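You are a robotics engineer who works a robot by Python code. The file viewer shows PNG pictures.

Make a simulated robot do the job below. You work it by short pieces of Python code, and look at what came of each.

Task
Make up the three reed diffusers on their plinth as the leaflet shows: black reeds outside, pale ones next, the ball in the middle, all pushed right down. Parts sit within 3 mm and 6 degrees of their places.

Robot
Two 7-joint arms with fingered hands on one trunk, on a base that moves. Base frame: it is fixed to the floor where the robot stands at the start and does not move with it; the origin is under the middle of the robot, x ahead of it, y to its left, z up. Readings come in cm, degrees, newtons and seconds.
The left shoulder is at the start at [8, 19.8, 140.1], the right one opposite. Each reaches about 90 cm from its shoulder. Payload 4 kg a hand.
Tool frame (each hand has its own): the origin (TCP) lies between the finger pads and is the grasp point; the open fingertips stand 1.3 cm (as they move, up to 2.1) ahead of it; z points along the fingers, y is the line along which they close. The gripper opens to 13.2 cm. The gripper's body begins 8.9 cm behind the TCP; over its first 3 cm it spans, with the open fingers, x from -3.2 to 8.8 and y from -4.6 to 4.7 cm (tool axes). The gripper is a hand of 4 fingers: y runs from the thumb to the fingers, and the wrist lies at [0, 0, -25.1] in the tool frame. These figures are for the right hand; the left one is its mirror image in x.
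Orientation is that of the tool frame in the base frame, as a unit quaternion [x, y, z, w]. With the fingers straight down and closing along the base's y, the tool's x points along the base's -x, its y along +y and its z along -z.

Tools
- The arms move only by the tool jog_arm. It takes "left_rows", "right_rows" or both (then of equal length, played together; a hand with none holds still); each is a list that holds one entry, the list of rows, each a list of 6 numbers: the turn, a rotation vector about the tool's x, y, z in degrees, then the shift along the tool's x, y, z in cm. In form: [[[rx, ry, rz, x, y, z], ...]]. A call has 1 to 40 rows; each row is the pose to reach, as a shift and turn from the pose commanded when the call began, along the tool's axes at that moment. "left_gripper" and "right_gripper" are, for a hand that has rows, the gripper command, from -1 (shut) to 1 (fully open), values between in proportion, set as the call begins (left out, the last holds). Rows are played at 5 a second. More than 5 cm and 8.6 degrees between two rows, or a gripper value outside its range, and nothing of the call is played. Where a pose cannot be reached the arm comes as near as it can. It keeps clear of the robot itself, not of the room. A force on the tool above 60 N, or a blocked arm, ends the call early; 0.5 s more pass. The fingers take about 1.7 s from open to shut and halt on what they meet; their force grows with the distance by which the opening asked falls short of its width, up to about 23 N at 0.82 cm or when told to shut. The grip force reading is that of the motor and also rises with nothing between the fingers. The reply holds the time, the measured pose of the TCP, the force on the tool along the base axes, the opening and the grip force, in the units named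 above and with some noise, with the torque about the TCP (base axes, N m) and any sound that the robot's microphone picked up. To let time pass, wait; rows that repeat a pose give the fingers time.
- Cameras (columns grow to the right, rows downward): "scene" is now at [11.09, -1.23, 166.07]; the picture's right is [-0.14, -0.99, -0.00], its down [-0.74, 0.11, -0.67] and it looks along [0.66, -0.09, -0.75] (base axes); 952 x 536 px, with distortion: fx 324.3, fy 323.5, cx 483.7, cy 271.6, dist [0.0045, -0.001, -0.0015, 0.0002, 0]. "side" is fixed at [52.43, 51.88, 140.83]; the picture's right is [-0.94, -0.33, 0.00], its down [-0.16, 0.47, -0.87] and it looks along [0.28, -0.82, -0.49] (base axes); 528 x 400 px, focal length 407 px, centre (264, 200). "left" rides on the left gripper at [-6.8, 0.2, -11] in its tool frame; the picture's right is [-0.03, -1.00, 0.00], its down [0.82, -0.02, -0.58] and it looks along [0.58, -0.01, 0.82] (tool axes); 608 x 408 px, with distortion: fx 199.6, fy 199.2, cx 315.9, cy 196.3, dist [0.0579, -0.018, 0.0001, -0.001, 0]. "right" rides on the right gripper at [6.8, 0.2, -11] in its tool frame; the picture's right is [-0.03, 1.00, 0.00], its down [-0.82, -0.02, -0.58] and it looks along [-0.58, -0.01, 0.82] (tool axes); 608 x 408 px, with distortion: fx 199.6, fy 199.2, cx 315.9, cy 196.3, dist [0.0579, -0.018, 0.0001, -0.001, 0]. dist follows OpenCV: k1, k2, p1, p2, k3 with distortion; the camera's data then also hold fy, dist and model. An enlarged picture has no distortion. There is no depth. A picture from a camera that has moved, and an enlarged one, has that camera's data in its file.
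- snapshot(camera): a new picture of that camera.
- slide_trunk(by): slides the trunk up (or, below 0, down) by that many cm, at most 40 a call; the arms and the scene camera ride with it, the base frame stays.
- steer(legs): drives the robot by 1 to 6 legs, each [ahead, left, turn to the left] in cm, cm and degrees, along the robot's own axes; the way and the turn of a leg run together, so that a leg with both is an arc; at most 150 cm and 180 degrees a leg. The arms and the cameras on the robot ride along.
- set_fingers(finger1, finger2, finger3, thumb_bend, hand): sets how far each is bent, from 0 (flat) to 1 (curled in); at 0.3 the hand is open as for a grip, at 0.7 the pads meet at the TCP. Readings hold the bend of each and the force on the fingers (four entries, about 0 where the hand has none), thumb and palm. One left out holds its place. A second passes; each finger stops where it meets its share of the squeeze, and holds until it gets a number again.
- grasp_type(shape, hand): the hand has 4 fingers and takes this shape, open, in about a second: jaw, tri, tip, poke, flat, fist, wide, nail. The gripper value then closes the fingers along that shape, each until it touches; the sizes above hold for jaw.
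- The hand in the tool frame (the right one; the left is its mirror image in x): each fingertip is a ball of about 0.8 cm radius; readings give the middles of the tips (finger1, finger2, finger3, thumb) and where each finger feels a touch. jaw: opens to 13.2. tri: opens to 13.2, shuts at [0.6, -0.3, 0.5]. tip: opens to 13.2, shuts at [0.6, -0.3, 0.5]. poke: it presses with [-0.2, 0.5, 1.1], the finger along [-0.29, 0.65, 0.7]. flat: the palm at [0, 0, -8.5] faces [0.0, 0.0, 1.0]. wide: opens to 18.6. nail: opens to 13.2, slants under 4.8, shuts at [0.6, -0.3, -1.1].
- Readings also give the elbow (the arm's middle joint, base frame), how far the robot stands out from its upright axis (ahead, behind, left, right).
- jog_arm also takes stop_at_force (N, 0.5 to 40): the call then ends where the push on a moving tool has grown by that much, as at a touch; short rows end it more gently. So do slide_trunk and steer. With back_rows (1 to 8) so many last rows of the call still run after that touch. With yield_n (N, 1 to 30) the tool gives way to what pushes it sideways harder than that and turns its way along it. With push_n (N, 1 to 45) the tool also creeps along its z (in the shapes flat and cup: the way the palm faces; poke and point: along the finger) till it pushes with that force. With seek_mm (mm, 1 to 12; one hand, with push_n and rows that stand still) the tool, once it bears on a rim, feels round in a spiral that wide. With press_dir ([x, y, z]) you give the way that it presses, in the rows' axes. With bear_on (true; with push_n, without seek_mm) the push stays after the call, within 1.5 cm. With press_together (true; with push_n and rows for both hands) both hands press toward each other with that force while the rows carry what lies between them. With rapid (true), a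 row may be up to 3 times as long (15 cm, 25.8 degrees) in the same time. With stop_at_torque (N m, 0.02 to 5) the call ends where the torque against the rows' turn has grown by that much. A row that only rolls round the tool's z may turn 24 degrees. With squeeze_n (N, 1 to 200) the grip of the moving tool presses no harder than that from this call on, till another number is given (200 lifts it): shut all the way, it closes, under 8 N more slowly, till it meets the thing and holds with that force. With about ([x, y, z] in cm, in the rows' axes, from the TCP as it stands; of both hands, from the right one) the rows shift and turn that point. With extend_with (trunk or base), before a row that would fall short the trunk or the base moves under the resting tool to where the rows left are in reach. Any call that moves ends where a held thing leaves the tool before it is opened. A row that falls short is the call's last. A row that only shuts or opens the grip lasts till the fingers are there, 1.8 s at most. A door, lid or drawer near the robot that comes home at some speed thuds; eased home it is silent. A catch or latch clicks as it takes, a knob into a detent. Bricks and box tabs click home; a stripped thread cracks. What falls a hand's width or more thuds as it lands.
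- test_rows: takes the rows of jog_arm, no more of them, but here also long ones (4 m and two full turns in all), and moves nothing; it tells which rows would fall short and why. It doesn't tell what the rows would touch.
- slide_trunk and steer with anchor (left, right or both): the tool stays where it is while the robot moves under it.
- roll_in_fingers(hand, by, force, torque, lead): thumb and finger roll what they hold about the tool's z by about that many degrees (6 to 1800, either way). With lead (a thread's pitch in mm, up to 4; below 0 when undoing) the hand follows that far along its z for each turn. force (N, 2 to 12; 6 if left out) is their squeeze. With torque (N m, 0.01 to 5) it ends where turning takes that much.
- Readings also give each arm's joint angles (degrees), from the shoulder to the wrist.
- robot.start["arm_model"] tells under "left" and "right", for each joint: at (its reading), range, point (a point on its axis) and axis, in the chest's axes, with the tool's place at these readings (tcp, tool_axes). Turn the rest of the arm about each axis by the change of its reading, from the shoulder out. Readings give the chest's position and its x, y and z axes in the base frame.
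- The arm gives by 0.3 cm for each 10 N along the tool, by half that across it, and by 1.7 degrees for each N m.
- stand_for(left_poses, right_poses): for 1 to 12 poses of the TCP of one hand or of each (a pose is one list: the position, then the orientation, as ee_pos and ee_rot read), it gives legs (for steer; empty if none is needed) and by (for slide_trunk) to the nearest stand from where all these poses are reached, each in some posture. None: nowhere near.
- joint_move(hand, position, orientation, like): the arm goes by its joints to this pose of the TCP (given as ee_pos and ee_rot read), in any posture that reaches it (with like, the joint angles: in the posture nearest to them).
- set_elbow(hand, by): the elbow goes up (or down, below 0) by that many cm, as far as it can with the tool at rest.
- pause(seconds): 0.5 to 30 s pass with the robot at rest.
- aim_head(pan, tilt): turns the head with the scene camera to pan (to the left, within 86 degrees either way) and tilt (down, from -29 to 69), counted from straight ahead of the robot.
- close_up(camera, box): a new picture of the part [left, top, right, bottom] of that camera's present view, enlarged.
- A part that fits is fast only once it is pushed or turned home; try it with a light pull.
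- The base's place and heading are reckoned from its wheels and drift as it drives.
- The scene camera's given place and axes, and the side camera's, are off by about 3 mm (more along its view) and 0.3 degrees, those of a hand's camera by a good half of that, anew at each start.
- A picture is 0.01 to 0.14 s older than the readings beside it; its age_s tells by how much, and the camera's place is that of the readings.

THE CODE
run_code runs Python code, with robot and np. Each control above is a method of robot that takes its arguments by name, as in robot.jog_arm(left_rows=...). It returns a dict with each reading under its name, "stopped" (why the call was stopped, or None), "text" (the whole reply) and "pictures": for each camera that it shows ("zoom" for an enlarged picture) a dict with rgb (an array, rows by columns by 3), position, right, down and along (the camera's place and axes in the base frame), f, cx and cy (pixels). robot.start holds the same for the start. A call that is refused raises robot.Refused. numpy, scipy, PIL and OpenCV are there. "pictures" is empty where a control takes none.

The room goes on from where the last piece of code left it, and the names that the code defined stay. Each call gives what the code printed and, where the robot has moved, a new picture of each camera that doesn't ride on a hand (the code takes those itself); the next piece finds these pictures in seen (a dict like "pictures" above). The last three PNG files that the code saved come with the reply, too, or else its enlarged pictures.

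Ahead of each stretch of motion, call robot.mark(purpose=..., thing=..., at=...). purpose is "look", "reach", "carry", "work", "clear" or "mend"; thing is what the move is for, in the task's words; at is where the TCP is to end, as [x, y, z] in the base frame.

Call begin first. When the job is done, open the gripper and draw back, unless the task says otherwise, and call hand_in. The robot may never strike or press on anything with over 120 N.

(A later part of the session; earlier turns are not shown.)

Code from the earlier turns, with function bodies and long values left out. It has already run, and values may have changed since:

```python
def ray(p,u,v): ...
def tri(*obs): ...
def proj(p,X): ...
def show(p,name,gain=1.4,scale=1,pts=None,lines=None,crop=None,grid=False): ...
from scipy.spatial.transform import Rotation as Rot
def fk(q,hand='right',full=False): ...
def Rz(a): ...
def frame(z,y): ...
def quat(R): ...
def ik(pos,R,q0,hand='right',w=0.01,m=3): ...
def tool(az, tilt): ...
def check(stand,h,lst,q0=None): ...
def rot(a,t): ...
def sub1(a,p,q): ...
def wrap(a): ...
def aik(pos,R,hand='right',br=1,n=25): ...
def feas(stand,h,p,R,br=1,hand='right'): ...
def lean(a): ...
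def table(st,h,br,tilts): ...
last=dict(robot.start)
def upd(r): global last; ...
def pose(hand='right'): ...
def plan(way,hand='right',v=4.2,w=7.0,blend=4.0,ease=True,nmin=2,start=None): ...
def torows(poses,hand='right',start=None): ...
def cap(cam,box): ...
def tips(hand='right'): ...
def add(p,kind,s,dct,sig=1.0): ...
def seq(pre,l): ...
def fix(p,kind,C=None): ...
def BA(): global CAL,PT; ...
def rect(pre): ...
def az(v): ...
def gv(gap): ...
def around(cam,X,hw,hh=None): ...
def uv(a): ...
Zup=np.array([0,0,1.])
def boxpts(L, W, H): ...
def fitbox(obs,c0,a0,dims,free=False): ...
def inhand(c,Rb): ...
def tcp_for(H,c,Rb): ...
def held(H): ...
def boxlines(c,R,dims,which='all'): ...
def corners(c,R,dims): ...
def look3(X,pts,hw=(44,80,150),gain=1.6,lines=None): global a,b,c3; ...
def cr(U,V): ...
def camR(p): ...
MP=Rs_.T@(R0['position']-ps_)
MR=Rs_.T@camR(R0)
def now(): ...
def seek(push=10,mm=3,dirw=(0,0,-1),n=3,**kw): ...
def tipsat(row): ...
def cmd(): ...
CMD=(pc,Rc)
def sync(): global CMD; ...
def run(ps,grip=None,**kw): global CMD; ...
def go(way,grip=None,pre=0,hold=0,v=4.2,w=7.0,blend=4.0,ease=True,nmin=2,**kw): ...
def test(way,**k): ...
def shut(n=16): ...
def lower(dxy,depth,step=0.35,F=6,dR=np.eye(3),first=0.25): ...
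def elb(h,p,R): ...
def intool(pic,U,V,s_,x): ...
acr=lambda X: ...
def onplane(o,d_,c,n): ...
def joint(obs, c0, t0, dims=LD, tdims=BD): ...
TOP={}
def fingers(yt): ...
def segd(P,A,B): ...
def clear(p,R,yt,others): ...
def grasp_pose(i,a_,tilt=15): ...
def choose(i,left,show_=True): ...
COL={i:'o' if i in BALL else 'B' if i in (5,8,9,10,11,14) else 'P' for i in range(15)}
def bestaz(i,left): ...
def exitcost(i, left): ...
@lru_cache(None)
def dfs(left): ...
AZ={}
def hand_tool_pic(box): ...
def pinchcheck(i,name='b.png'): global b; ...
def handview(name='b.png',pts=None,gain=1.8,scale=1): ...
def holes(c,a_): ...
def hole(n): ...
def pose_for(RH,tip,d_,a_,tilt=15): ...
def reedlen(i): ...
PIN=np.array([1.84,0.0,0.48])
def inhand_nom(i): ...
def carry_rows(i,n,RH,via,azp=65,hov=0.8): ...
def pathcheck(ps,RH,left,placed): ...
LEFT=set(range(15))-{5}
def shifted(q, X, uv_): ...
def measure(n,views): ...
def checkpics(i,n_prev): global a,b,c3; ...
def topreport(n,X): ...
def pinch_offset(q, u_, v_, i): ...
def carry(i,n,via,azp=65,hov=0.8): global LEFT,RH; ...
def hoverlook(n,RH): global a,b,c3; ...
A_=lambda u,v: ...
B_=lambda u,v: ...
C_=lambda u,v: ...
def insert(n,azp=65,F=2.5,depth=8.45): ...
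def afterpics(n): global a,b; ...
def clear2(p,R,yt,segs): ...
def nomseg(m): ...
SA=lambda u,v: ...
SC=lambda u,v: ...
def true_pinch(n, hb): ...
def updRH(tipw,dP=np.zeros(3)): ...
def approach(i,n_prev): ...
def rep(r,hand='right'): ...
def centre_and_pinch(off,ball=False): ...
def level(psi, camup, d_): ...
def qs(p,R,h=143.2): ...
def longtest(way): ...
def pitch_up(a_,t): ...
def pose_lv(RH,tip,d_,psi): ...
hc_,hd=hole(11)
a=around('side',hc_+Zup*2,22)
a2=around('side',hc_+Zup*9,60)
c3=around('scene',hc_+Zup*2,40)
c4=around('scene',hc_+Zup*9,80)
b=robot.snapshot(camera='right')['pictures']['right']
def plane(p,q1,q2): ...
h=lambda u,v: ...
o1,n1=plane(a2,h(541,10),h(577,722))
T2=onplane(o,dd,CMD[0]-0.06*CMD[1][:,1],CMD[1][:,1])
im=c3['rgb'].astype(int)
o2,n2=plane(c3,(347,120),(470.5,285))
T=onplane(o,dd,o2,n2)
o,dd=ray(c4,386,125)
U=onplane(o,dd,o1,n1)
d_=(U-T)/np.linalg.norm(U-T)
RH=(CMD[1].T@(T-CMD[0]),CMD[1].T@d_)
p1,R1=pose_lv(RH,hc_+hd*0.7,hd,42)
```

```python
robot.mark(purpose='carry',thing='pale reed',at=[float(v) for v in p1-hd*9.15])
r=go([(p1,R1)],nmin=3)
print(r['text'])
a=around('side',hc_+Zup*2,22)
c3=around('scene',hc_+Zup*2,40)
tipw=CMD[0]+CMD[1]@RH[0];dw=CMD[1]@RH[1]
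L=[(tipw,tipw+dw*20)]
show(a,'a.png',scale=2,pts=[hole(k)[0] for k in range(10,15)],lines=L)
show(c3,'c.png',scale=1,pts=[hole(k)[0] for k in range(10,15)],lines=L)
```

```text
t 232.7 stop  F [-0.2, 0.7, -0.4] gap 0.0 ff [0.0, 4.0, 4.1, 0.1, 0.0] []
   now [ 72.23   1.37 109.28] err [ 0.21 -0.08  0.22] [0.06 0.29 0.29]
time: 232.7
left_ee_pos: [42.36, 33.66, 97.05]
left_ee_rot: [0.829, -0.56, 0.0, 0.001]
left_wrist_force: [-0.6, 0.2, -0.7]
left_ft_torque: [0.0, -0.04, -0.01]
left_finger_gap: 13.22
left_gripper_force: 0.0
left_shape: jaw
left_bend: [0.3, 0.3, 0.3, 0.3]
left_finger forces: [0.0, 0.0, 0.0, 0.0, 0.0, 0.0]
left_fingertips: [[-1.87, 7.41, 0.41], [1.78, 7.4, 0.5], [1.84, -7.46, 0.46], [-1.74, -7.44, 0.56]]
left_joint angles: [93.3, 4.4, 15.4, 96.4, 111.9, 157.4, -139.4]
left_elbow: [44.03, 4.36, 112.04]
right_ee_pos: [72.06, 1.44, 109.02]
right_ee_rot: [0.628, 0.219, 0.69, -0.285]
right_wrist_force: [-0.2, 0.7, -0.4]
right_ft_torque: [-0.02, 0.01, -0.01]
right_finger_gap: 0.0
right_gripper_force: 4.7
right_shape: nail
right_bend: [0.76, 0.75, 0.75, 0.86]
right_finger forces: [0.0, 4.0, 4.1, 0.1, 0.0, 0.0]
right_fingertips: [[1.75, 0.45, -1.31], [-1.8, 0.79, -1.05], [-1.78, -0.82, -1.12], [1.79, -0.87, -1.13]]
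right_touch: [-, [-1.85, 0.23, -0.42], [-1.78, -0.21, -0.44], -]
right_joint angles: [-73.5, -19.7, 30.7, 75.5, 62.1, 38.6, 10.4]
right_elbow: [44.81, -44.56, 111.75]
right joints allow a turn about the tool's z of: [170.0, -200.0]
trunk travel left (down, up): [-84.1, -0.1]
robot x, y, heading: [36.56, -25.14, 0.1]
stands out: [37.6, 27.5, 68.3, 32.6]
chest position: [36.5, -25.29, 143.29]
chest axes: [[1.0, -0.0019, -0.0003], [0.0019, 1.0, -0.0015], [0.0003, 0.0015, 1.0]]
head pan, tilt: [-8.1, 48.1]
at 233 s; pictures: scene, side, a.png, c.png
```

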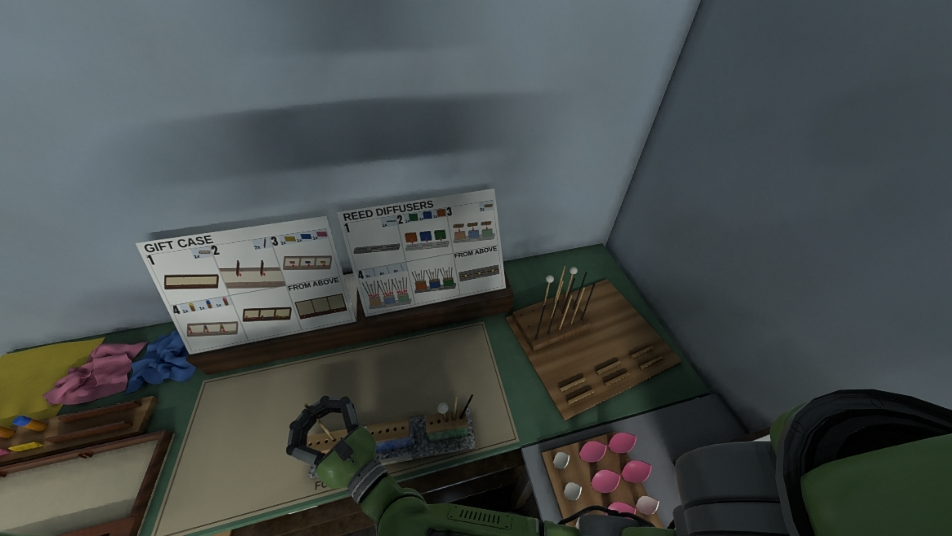

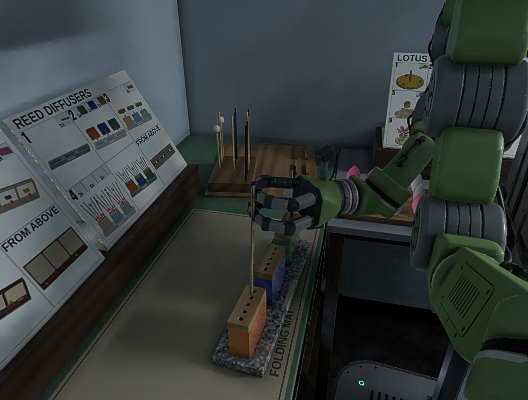

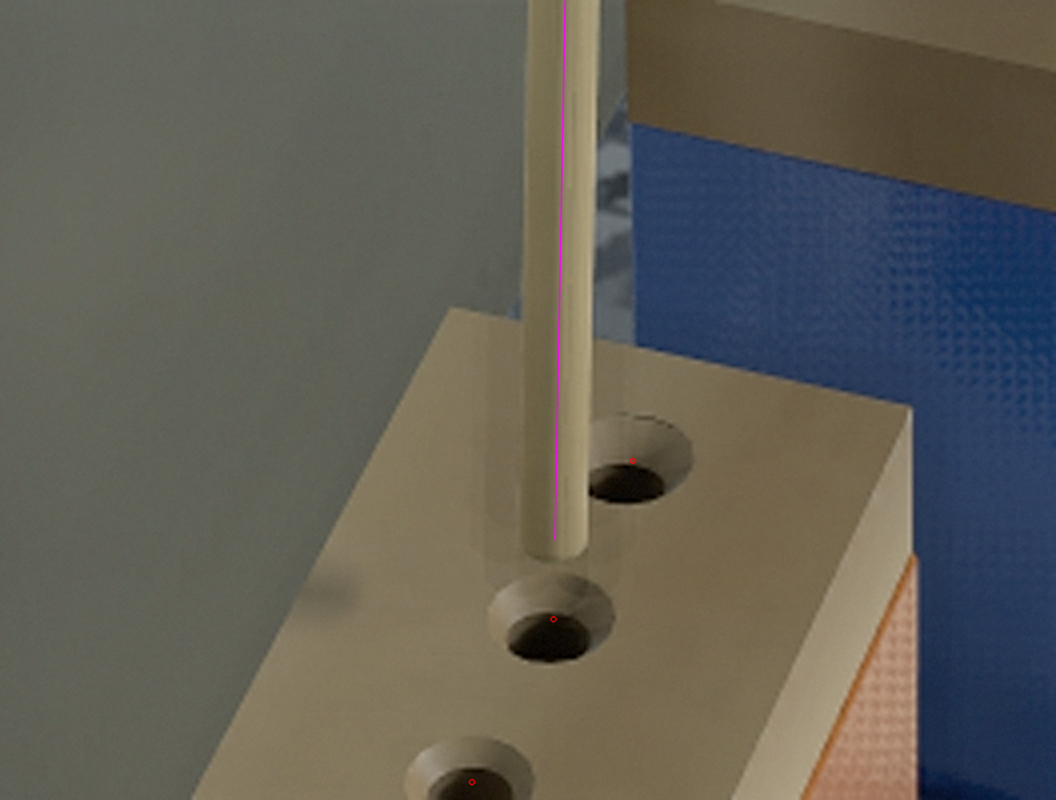

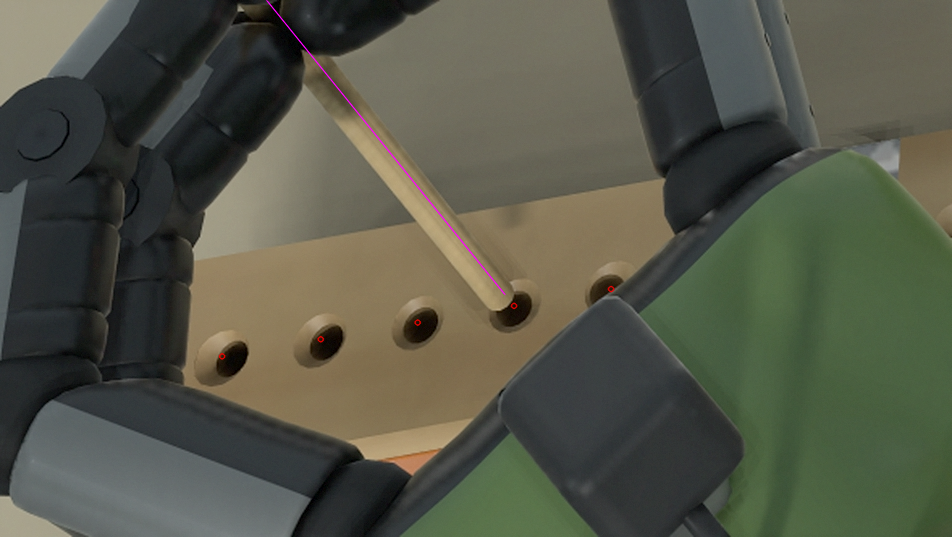

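```python
T,e=tri((a,*h(555,543)),(c3,497,295));H_,e2=tri((a,*h(551,618)),(c3,514,306))
v=T-H_;hh=v@hd;off=v-hh*hd;print(T,e,H_,e2,'height',hh,'off',off)
if np.linalg.norm(off)<0.3:
    p0,R0=CMD
    ps=[(p0-off-hd*s,R0) for s in (0.2,0.6,1.1,1.6)]
    s_end=hh+8.42
    ps+=[(p0-off-hd*s,R0) for s in list(np.arange(2.1,s_end-0.6,0.5))+[s_end-0.3,s_end]]
    r=run(ps,stop_at_force=2.5)
    print([l for l in r['text'].split('\n') if l.startswith('right_f') or l.startswith('right_touch') or 'sound' in l])
    a2=around('side',hc_+Zup*6,60)
    show(a2,'a.png',scale=2,pts=[hc_+hd*11.5],lines=[(hc_,hc_+hd*11.5)])
```

```text
[71.78  3.07 92.37] [0.01, 0.01] [71.81  3.03 91.59] [0.01, 0.01] height 0.764645513102764 off [-0.04  0.11  0.01]
t 237.5 stop stopped in row 19 (right hand): the forc F [0.7, -0.2, -0.2] gap 0.0 ff [0.1, 4.0, 4.2, 0.1, 0.0] []
   now [ 72.32   2.16 100.11] err [ 0.24 -0.02  0.01] [0.   0.33 0.23]
['right_ft_torque: [0.01, 0.03, 0.03]', 'right_finger_gap: 0.0', 'right_finger forces: [0.1, 4.0, 4.2, 0.1, 0.0, 0.0]', 'right_fingertips: [[1.75, 0.45, -1.31], [-1.77, 0.74, -1.06], [-1.78, -0.82, -1.12], [1.79, -0.87, -1.13]]', 'right_touch: [-, [-1.89, 0.23, -0.56], [-2.05, -0.25, -0.47], -]']
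at 237 s; pictures: scene, side, a.png
```

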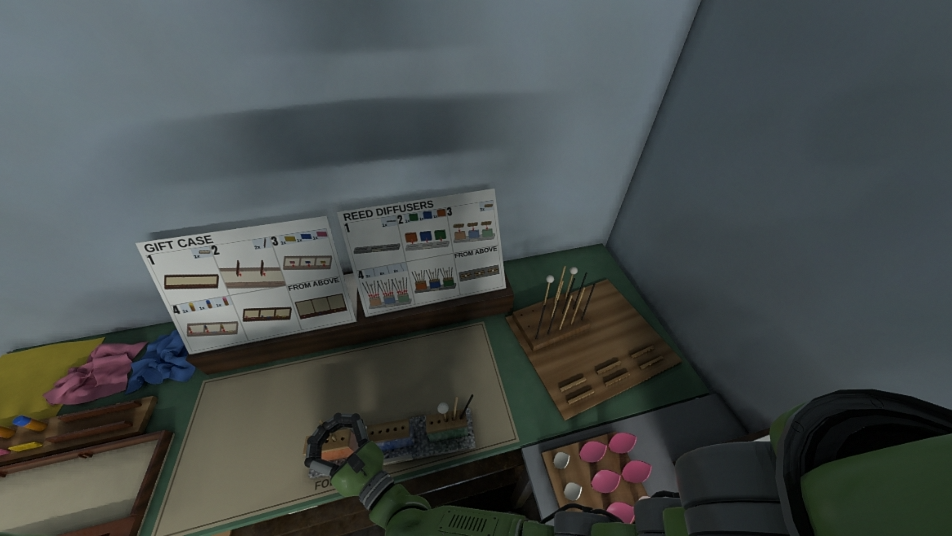

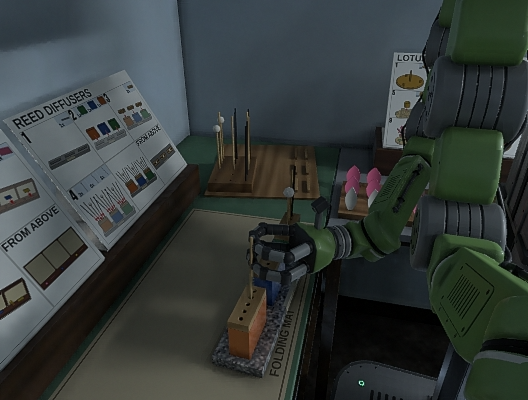

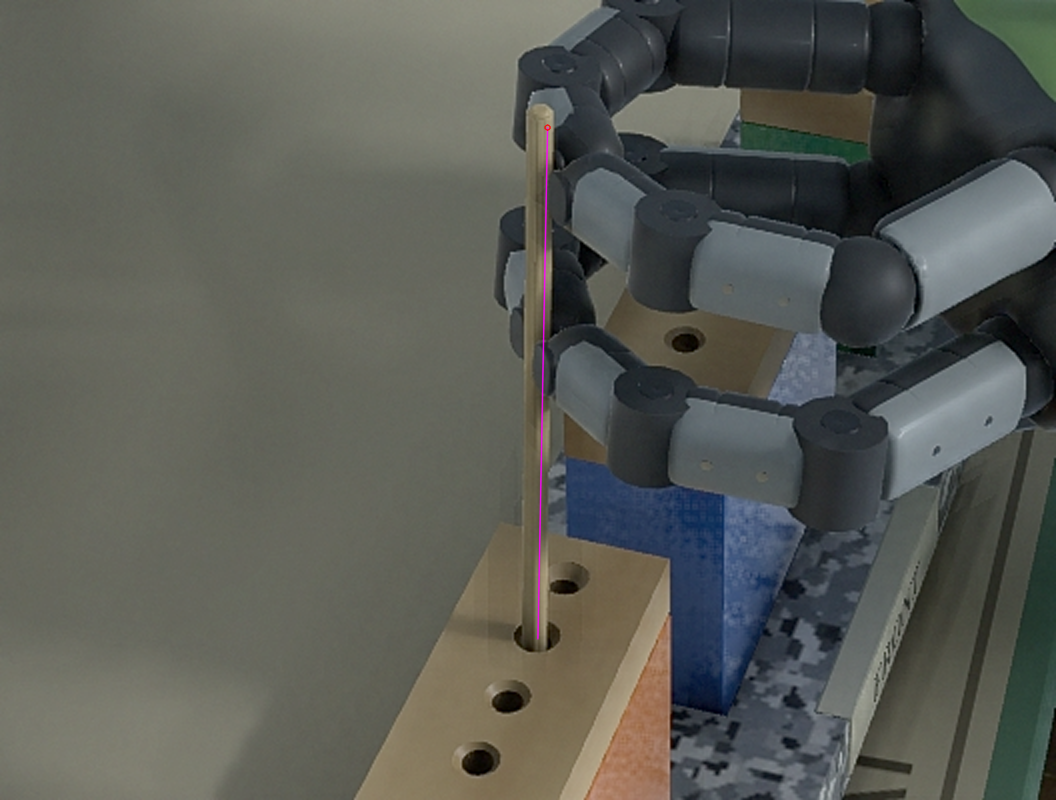

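```python
PLACED=[0,1,2,11]
HOLES=[3,4,5,6,7,8,9,10,12,13,14]
PAT='BPoP'+''.join('BPoPB'[n%5] for n in HOLES);dfs.cache_clear()
c_,ORD=dfs(frozenset(LEFT));print(c_,ORD)
l=frozenset(LEFT)
for i,n in zip(ORD,HOLES):
    s_,az_,cl,mg=bestaz(i,l);print(i,COL[i],'->',n,'az',az_,'clear',round(cl,2),'margin',mg,'exit',exitcost(i,l));AZ[i]=az_;l=l-{i}
# best azp for each hole
pl=list(PLACED)
for n in HOLES:
    hc_,hd=hole(n);out=[]
    L_=16.15 if n%5==2 else 20-1.5
    ut=tool(0,15).T@Zup;RHn=(PIN-ut*L_,ut)
    for azp in (20,30,40,50,65,80,95):
        p_,R_=pose_for(RHn,hc_-hd*8.45,hd,azp)
        out.append((azp,round(min(clear2(p_,R_,yt,[nomseg(m) for m in pl]) for yt in ((1.95,2.7) if n%5==2 else (1.05,1.8))),2)))
    print(n,out);pl.append(n)
```

```text
0.5680397273184281 (3, 10, 11, 12, 2, 7, 8, 9, 4, 13, 14)
3 P -> 3 az 30 clear 1.54 margin 9.299814104170366 exit 2
10 B -> 4 az 70 clear 1.8 margin 21.859521213983157 exit 0
11 B -> 5 az 70 clear 1.75 margin 21.816939323388624 exit 0
12 P -> 6 az 70 clear 1.3 margin 22.071753640402903 exit 0
2 o -> 7 az 30 clear 2.75 margin 10.337746597104399 exit 0
7 P -> 8 az 70 clear 1.73 margin 17.301776338785544 exit 0
8 B -> 9 az 70 clear 1.17 margin 15.565046532004885 exit 0
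9 B -> 10 az 30 clear 1.64 margin 12.261578727288281 exit 1
4 o -> 12 az -10 clear 4.58 margin 11.622067642218553 exit 0
13 P -> 13 az 80 clear 1.7 margin 22.91764542606427 exit 0
14 B -> 14 az 70 clear 9.0 margin 21.31083250448347 exit 0
3 [(20, np.float64(0.62)), (30, np.float64(0.75)), (40, np.float64(0.92)), (50, np.float64(1.11)), (65, np.float64(1.33)), (80, np.float64(1.56)), (95, np.float64(1.6))]
4 [(20, np.float64(-0.53)), (30, np.float64(-0.1)), (40, np.float64(0.27)), (50, np.float64(0.66)), (65, np.float64(1.22)), (80, np.float64(1.68)), (95, np.float64(1.76))]
5 [(20, np.float64(-0.73)), (30, np.float64(-0.37)), (40, np.float64(-0.02)), (50, np.float64(0.32)), (65, np.float64(0.8)), (80, np.float64(1.23)), (95, np.float64(1.43))]
6 [(20, np.float64(-0.66)), (30, np.float64(-0.27)), (40, np.float64(0.16)), (50, np.float64(0.6)), (65, np.float64(1.2)), (80, np.float64(1.66)), (95, np.float64(1.74))]
7 [(20, np.float64(-0.48)), (30, np.float64(-0.04)), (40, np.float64(0.41)), (50, np.float64(0.84)), (65, np.float64(1.41)), (80, np.float64(1.9)), (95, np.float64(1.97))]
8 [(20, np.float64(0.62)), (30, np.float64(0.75)), (40, np.float64(0.92)), (50, np.float64(1.11)), (65, np.float64(1.33)), (80, np.float64(1.56)), (95, np.float64(1.6))]
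9 [(20, np.float64(-0.53)), (30, np.float64(-0.18)), (40, np.float64(-0.85)), (50, np.float64(-0.87)), (65, np.float64(-0.17)), (80, np.float64(0.33)), (95, np.float64(0.75))]
10 [(20, np.float64(-0.79)), (30, np.float64(-0.44)), (40, np.float64(-0.09)), (50, np.float64(0.26)), (65, np.float64(-0.09)), (80, np.float64(-0.12)), (95, np.float64(0.29))]
12 [(20, np.float64(-0.48)), (30, np.float64(-0.04)), (40, np.float64(0.41)), (50, np.float64(0.84)), (65, np.float64(1.41)), (80, np.float64(1.9)), (95, np.float64(1.97))]
13 [(20, np.float64(0.62)), (30, np.float64(0.75)), (40, np.float64(0.92)), (50, np.float64(1.11)), (65, np.float64(1.33)), (80, np.float64(1.56)), (95, np.float64(1.6))]
14 [(20, np.float64(-0.53)), (30, np.float64(-0.1)), (40, np.float64(0.27)), (50, np.float64(0.66)), (65, np.float64(1.22)), (80, np.float64(1.68)), (95, np.float64(1.76))]
at 237 s; pictures: none, as the robot has not moved
```

```python
i=3;n=3
DEP=1.5
pg,Rg,u=grasp_pose(i,AZ[i]);pg=pg+Rg@np.array([0.19,0,-0.05]);p,R=CMD
way=[(p+Zup*5-R[:,2]*2.5,R),(np.array([80,-10,111.]),tool(175,-55)),(np.array([92,-34,112.]),tool(108,-15)),(pg+u*7+[-2,3,0],tool(45,12)),(pg+u*4.3,Rg),(pg+u*1.6,Rg)]
psA=plan(way,start=CMD,blend=3.0,v=4.4,w=7.6)+[(pg+u*z,Rg) for z in (0.8,0.25,0)]
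print(len(psA))
t=robot.test_rows(right_rows=torows(psA[:40],start=CMD))['text'];print(t[:600])
print([round(clear(p_,R_,1.8,LEFT-{i}),1) for p_,R_ in psA])
print([round(clear2(p_,R_,4,[nomseg(m) for m in PLACED]),1) for p_,R_ in psA])
```

```text
36
right hand would fall short: row 31 (row 31: joint 5 at its end (1 is at the shoulder); short by 1.8 cm and 276.0 degrees; another posture of the arm reaches the last pose; with extend_with the robot looks for a place from which the rows are in reach)
right fingertips at the last pose, as now bent (base frame): [[104.4, -57.8, 103.1], [107.3, -55.9, 103.8], [108.1, -57.2, 103.8], [105.0, -58.9, 102.9]]
[9, 9, 9, 9, 9, 9, 9, 9, 9, 9, 9, 9, 9, 9, 9, 9, 9, 9, 9, 9, 9, 9, 9, np.float64(8.5), np.float64(7.6), np.float64(7.4), np.float64(7.3), np.float64(6.4), np.float64(5.5), np.float64(4.7), np.float64(4.1), np.float64(3.2), np.float64(2.3), np.float64(1.7), np.float64(1.3), np.float64(1.1)]
[np.float64(3.0), np.float64(3.1), np.float64(2.2), np.float64(1.2), np.float64(1.8), np.float64(3.2), np.float64(4.8), np.float64(6.4), np.float64(8.2), 9, 9, 9, 9, 9, 9, 9, 9, 9, 9, 9, 9, 9, 9, 9, 9, 9, 9, 9, 9, 9, 9, 9, 9, 9, 9, 9]
at 237 s; pictures: scene, side
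```

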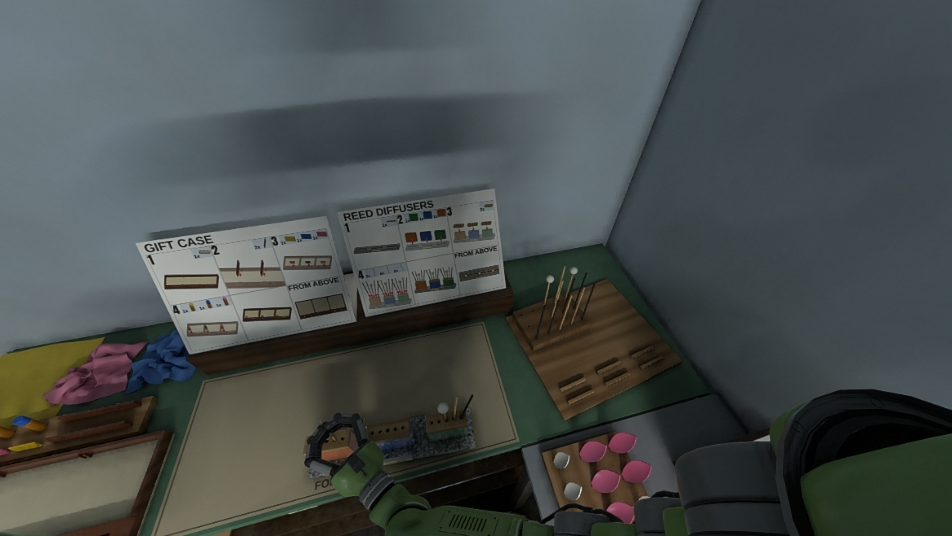

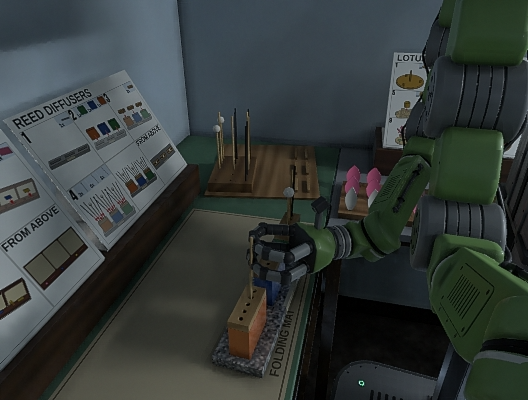

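```python
def torows(poses,hand='right',start=None):
    p0,R0=start if start is not None else pose(hand);out=[];prev=np.zeros(3)
    for p,R in poses:
        v=np.degrees(Rot.from_matrix(R0.T@R).as_rotvec());a_=np.linalg.norm(v)
        if a_>90:
            v2=v*(a_-360)/a_
            if np.linalg.norm(v2-prev)<np.linalg.norm(v-prev): v=v2
        prev=v;out.append([round(float(x),3) for x in (*v,*(R0.T@(p-p0)))])
    return [out]
rows=torows(psA,start=CMD);print(np.linalg.norm(np.array(rows[0])[:,:3],axis=1).round())
t=robot.test_rows(right_rows=rows)['text'];print(t[:400])
```

```text
[  0.   0.   6.  14.  21.  29.  37.  44.  52.  59.  66.  72.  78.  85.
  92.  99. 105. 112. 119. 127. 132. 137. 142. 147. 152. 158. 163. 168.
 174. 178. 182. 184. 184. 184. 184. 184.]
every row is in reach
right fingertips at the last pose, as now bent (base frame): [[104.4, -57.8, 103.1], [107.3, -55.9, 103.8], [108.1, -57.2, 103.8], [105.0, -58.9, 102.9]]
at 237 s; pictures: scene, side
```

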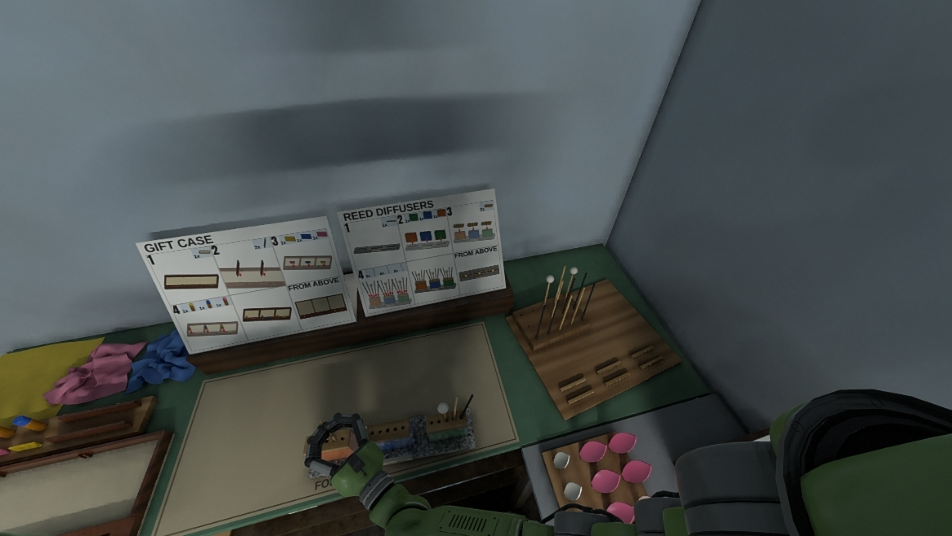

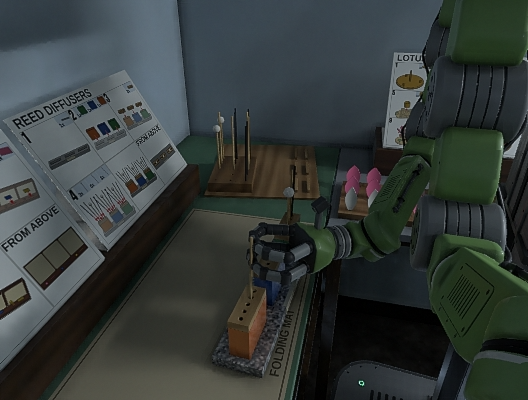

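```python
p,R=CMD
robot.mark(purpose='clear',thing='pale reed in the orange lid',at=[round(float(x),1) for x in p+Zup*7-R[:,2]*3])
run([CMD]*2,grip=gv(2.2))
r=upd(robot.grasp_type(shape='tip',hand='right'));rep(r);sync();print(CMD[0]-p)
hc_,hd=hole(11)
a=around('side',hc_+Zup*6,55);c3=around('scene',hc_+Zup*6,80)
show(a,'a.png',1.8,2,pts=[hc_+hd*11.5]);show(c3,'c.png',1.8,1,pts=[hc_+hd*11.5])
```

```text
t 239.4 stop  F [-0.8, 0.3, 0.3] gap 1.98 ff [0.1, 0.0, 0.0, 0.0, 0.0] []
   now [ 72.35   2.14 100.09] err [ 0.26 -0.04 -0.01] [0.01 0.3  0.22]
t 240.3 stop  F [0.7, 0.7, 0.7] gap 12.69 ff [0.0, 0.1, 0.0, 0.0, 0.1] []
[-0.03  0.02 -0.01]
at 240 s; pictures: scene, side, a.png, c.png
```

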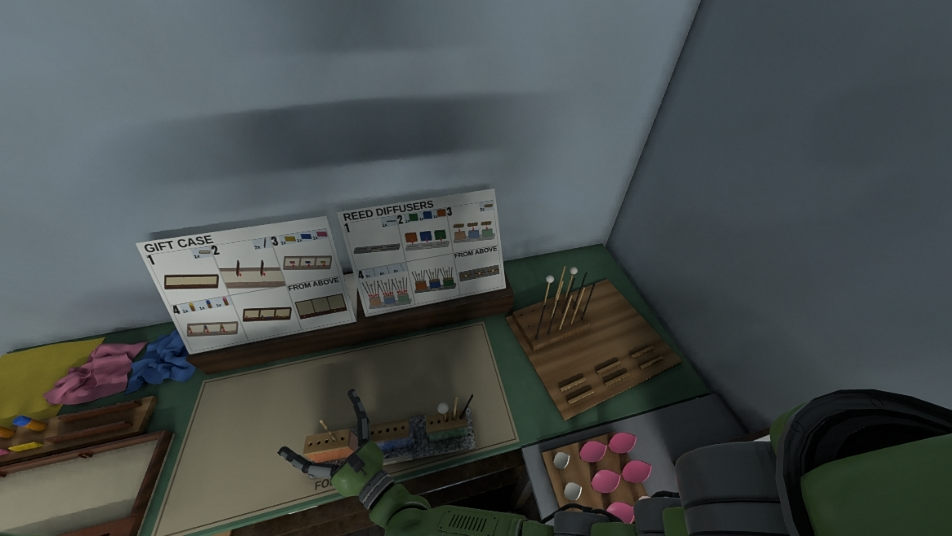

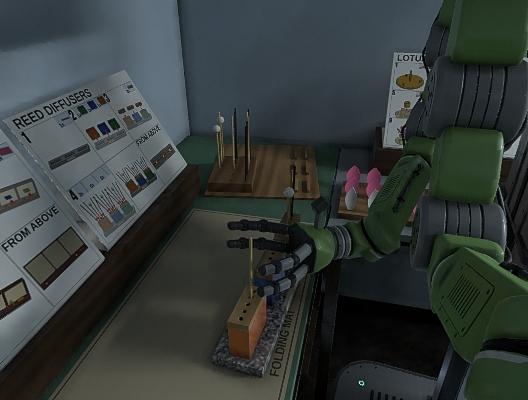

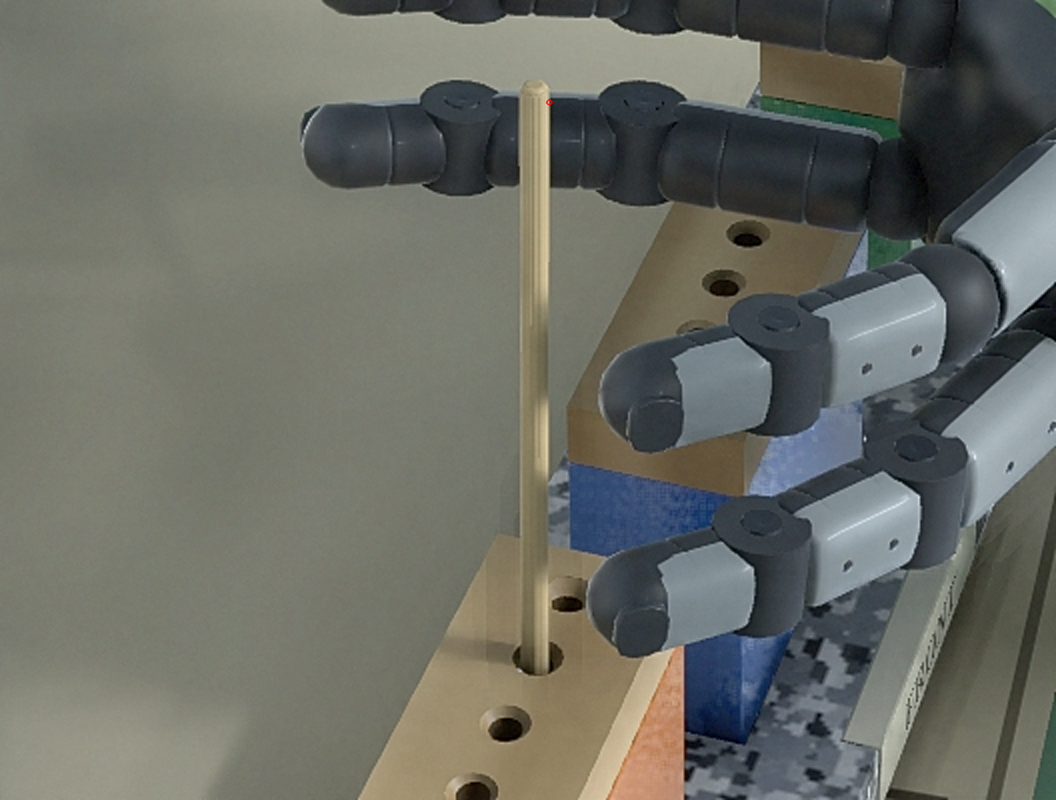

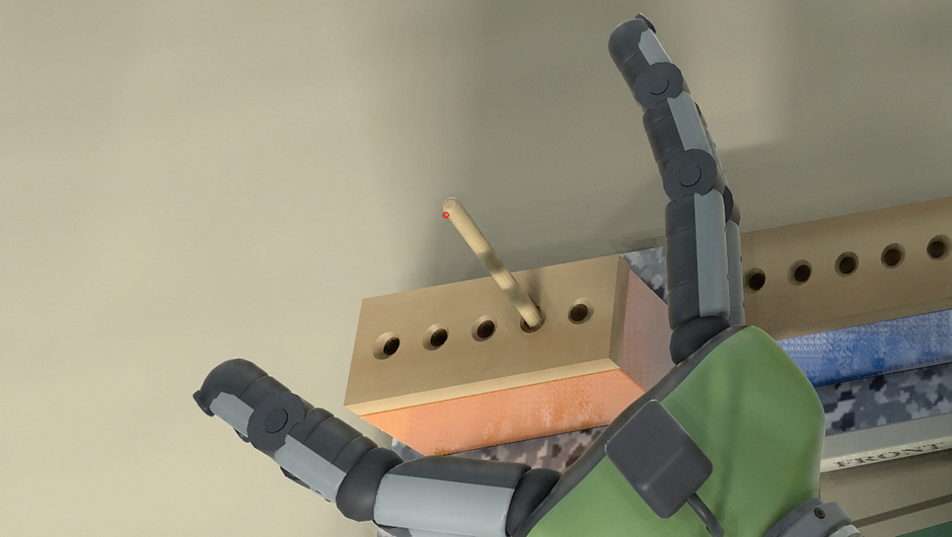

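```python
X,e=tri((a,*h(535,88)),(c3,451,205));topreport(11,X);print(e)
i=3;n=3
pg,Rg,u=grasp_pose(i,AZ[i]);pg=pg+Rg@np.array([0.19,0,-0.05]);p,R=CMD
way=[(p+Zup*8-R[:,2]*2.5,R),(np.array([80,-10,112.]),tool(175,-55)),(np.array([92,-34,112.]),tool(108,-15)),(pg+u*7+[-2,3,0],tool(45,12)),(pg+u*4.5,Rg),(pg+u*1.6,Rg)]
psA=plan(way,start=CMD,blend=3.0,v=4.4,w=7.6)+[(pg+u*z,Rg) for z in (0.8,0.25,0)]
t=robot.test_rows(right_rows=torows(psA,start=CMD))['text'];print(len(psA),t[:100])
print([round(float(clear2(p_,R_,max(1.8,7.4-0.78*max(0,k-1)),[nomseg(m) for m in PLACED])),1) for k,(p_,R_) in enumerate(psA[:10])])
assert 'every row' in t
robot.mark(purpose='reach',thing='pale reed',at=[round(float(x),1) for x in pg])
r=run(psA,grip=gv(2.0))
print(r['right_joint angles'],r['right_fingertips'])
checkpics(i,11)
show(b,'b.png',1.8,2,pts=[TOP[i]])
```

```text
11 top [ 72.11   1.77 103.15] out 11.62 lean fan -6.3 (nom -5.5 ) lean out 1.4 dev 1.5
[0.03, 0.03]
37 every row is in reach
right fingertips at the last pose, as now bent (base frame): [[101.4, -51.7, 1
[6.4, 6.2, 6.5, 4.9, 3.9, 4.2, 5.5, 7.1, 8.8, 9.0]
t 248.7 stop  F [-0.2, -0.5, -0.1] gap 1.93 ff [0.1, 0.0, 0.1, 0.0, 0.0] []
   now [106.51 -57.24 102.42] err [ 0.08 -0.01  0.15] [ 0.06 -0.17  0.22]
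[15.1, 44.9, 10.6, 44.6, 155.8, 108.8, 10.6] [[1.84, 1.76, 0.5], [-1.75, 1.81, 0.54], [-1.72, -1.76, 0.46], [1.86, -1.82, 0.48]]
at 249 s; pictures: scene, side, a.png, b.png
```

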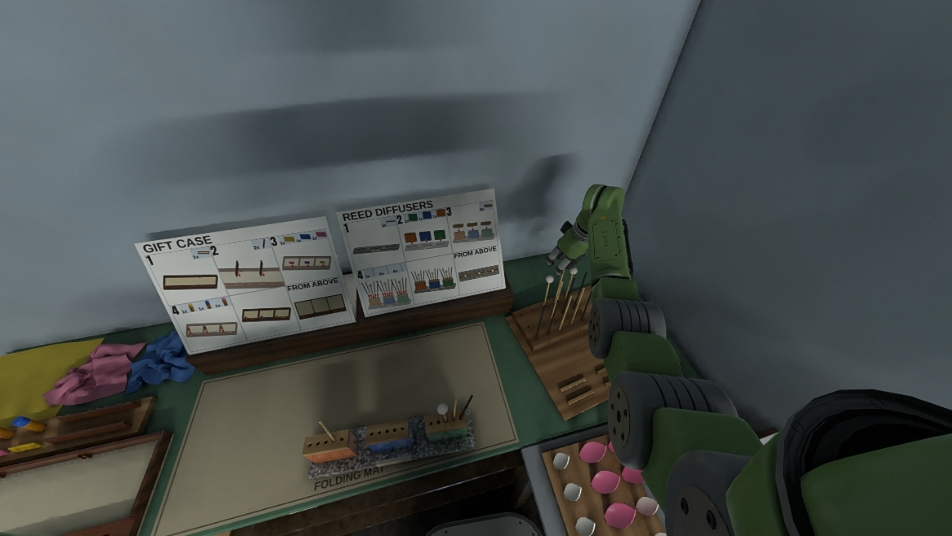

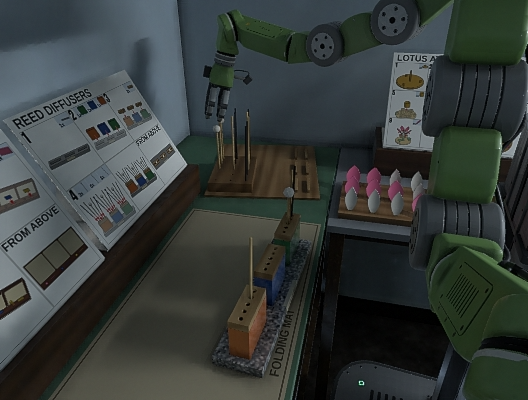

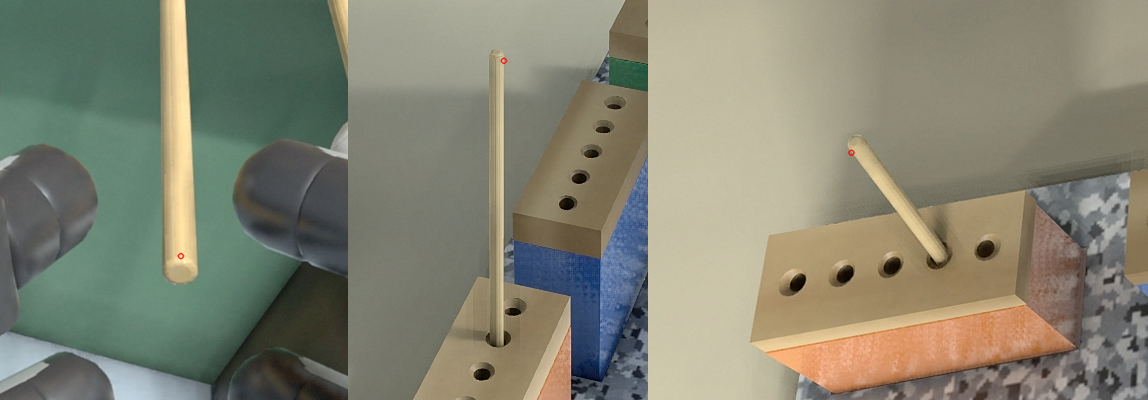

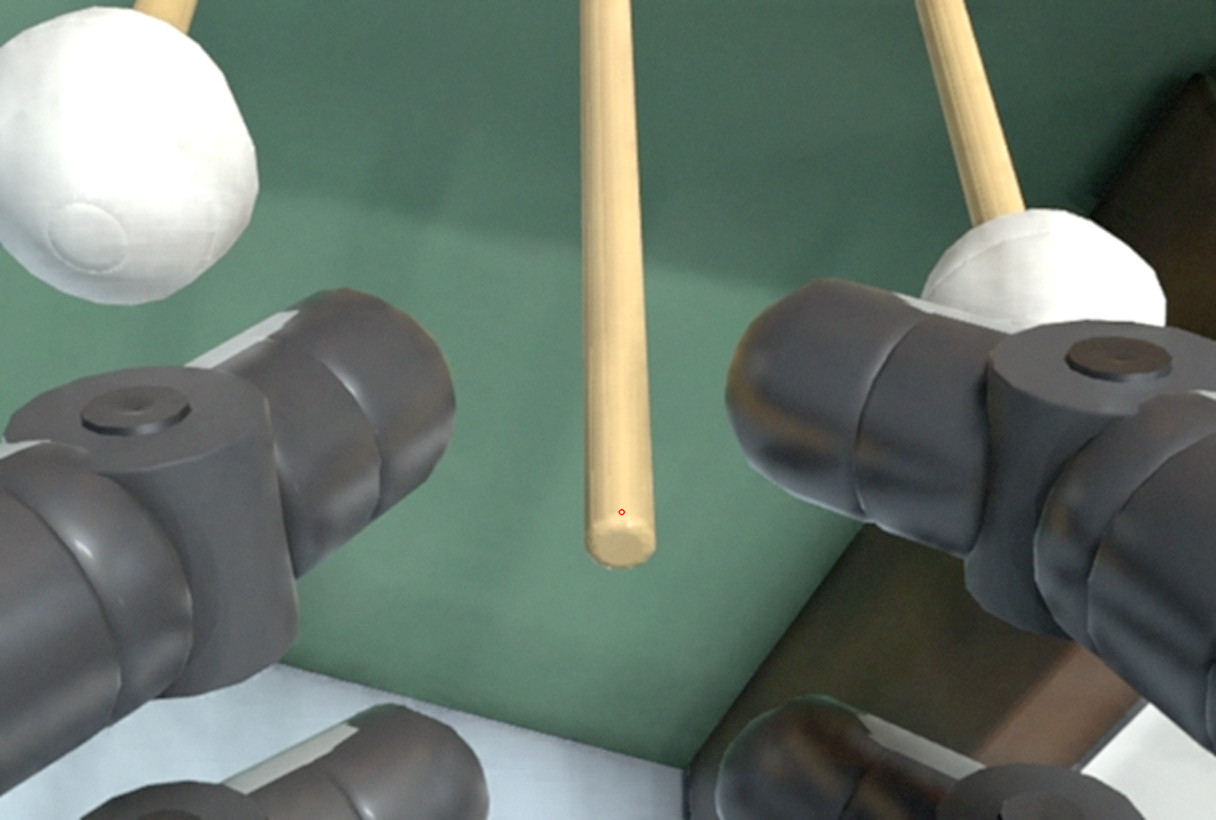

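```python
off=pinch_offset(b,*h(620,541),i);print('off',off)
P_=CMD[0]+CMD[1]@PIN
a=around('side',P_,16);c3=around('scene',P_,30)
ft=np.array(last['right_fingertips']);W=[CMD[0]+CMD[1]@np.array(f) for f in ([1.82,1.78,.5],[-1.8,1.78,.5],[-1.8,-1.78,.5],[1.82,-1.78,.5])]
show(a,'a.png',2.2,2,pts=W+[TOP[i]]);show(c3,'c.png',2.2,1,pts=W+[TOP[i]])
print(proj(a,W+[TOP[i]])*2,proj(c3,W+[TOP[i]]))
print(proj({**b,'position':MP,'right':MR[:,0],'down':MR[:,1],'along':MR[:,2]},[[1.82,1.78,.5],[1.82,-1.78,.5],PIN])*2,b['f'],MP)
```

```text
off [ 0.01  0.08 -0.  ]
[[539.1  450.22]
 [161.46 377.05]
 [135.01 262.59]
 [503.78 334.93]
 [494.2  238.72]] [[397.16 316.53]
 [262.83 168.99]
 [397.95  81.68]
 [531.81 225.8 ]
 [473.45 208.2 ]]
[[842.61 400.18]
 [369.68 411.72]
 [605.62 404.53]] 815.0 [  6.77   0.06 -11.02]
at 249 s; pictures: a.png, c.png
```

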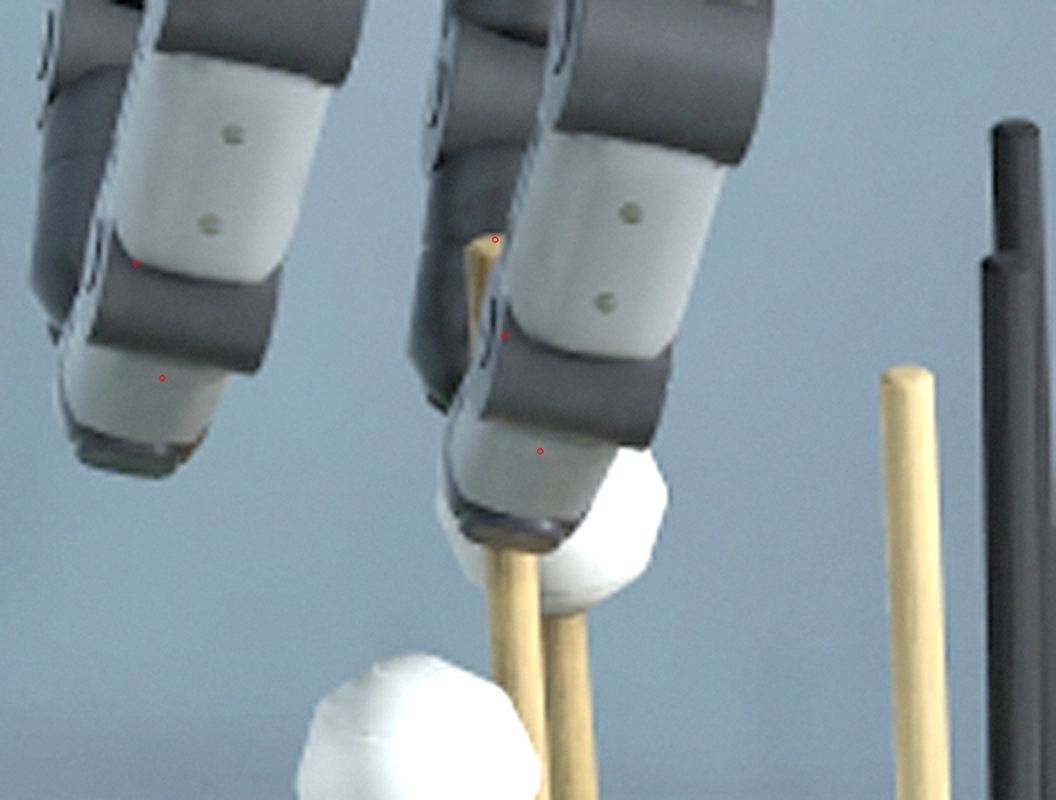

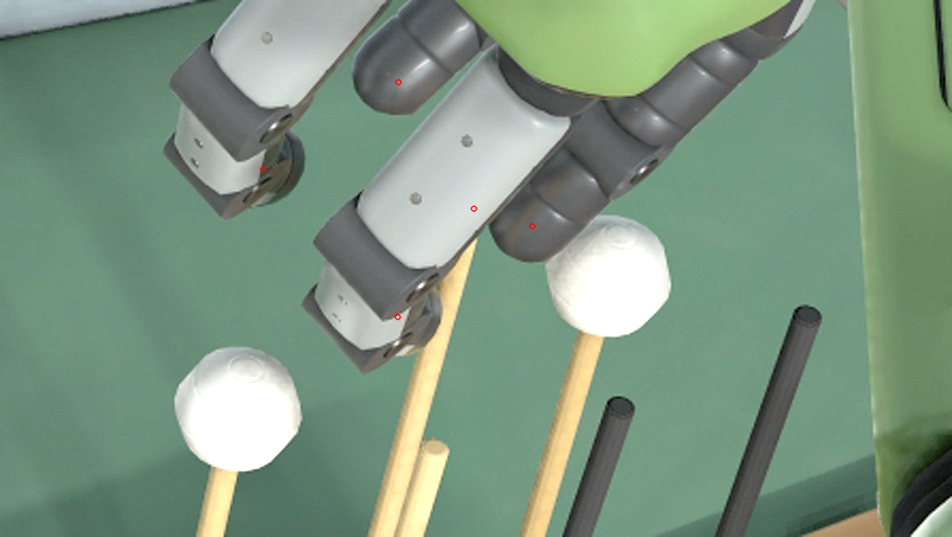

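```python
r=run([CMD]*2,grip=-1,squeeze_n=4)
print([l for l in r['text'].split('\n') if l.startswith('right_f') or l.startswith('right_touch') or l.startswith('right_grip')])
def pinchpic():
    return cap('right',[270,130,360,190])
bp0=pinchpic();show(bp0,'b.png',1.8,2)
a=around('side',P_,16);show(a,'a.png',2.2,2)
```

```text
t 250.0 stop  F [-0.2, 0.4, 0.6] gap 0.01 ff [4.5, 0.0, 0.1, 0.0, 4.6] []
   now [106.51 -57.22 102.4 ] err [ 0.08 -0.    0.12] [ 0.06 -0.13  0.22]
['right_ft_torque: [-0.01, 0.0, 0.01]', 'right_finger_gap: 0.01', 'right_gripper_force: 4.1', 'right_finger forces: [4.5, 0.0, 0.1, 0.0, 4.6, 0.0]', 'right_fingertips: [[1.75, 0.89, 0.61], [-1.79, 0.57, 0.48], [-1.84, -0.53, 0.45], [1.89, -0.77, 0.65]]', 'right_touch: [[1.71, 0.29, 0.63], -, -, [1.82, -0.21, 0.6]]']
at 250 s; pictures: scene, side, b.png, a.png
```

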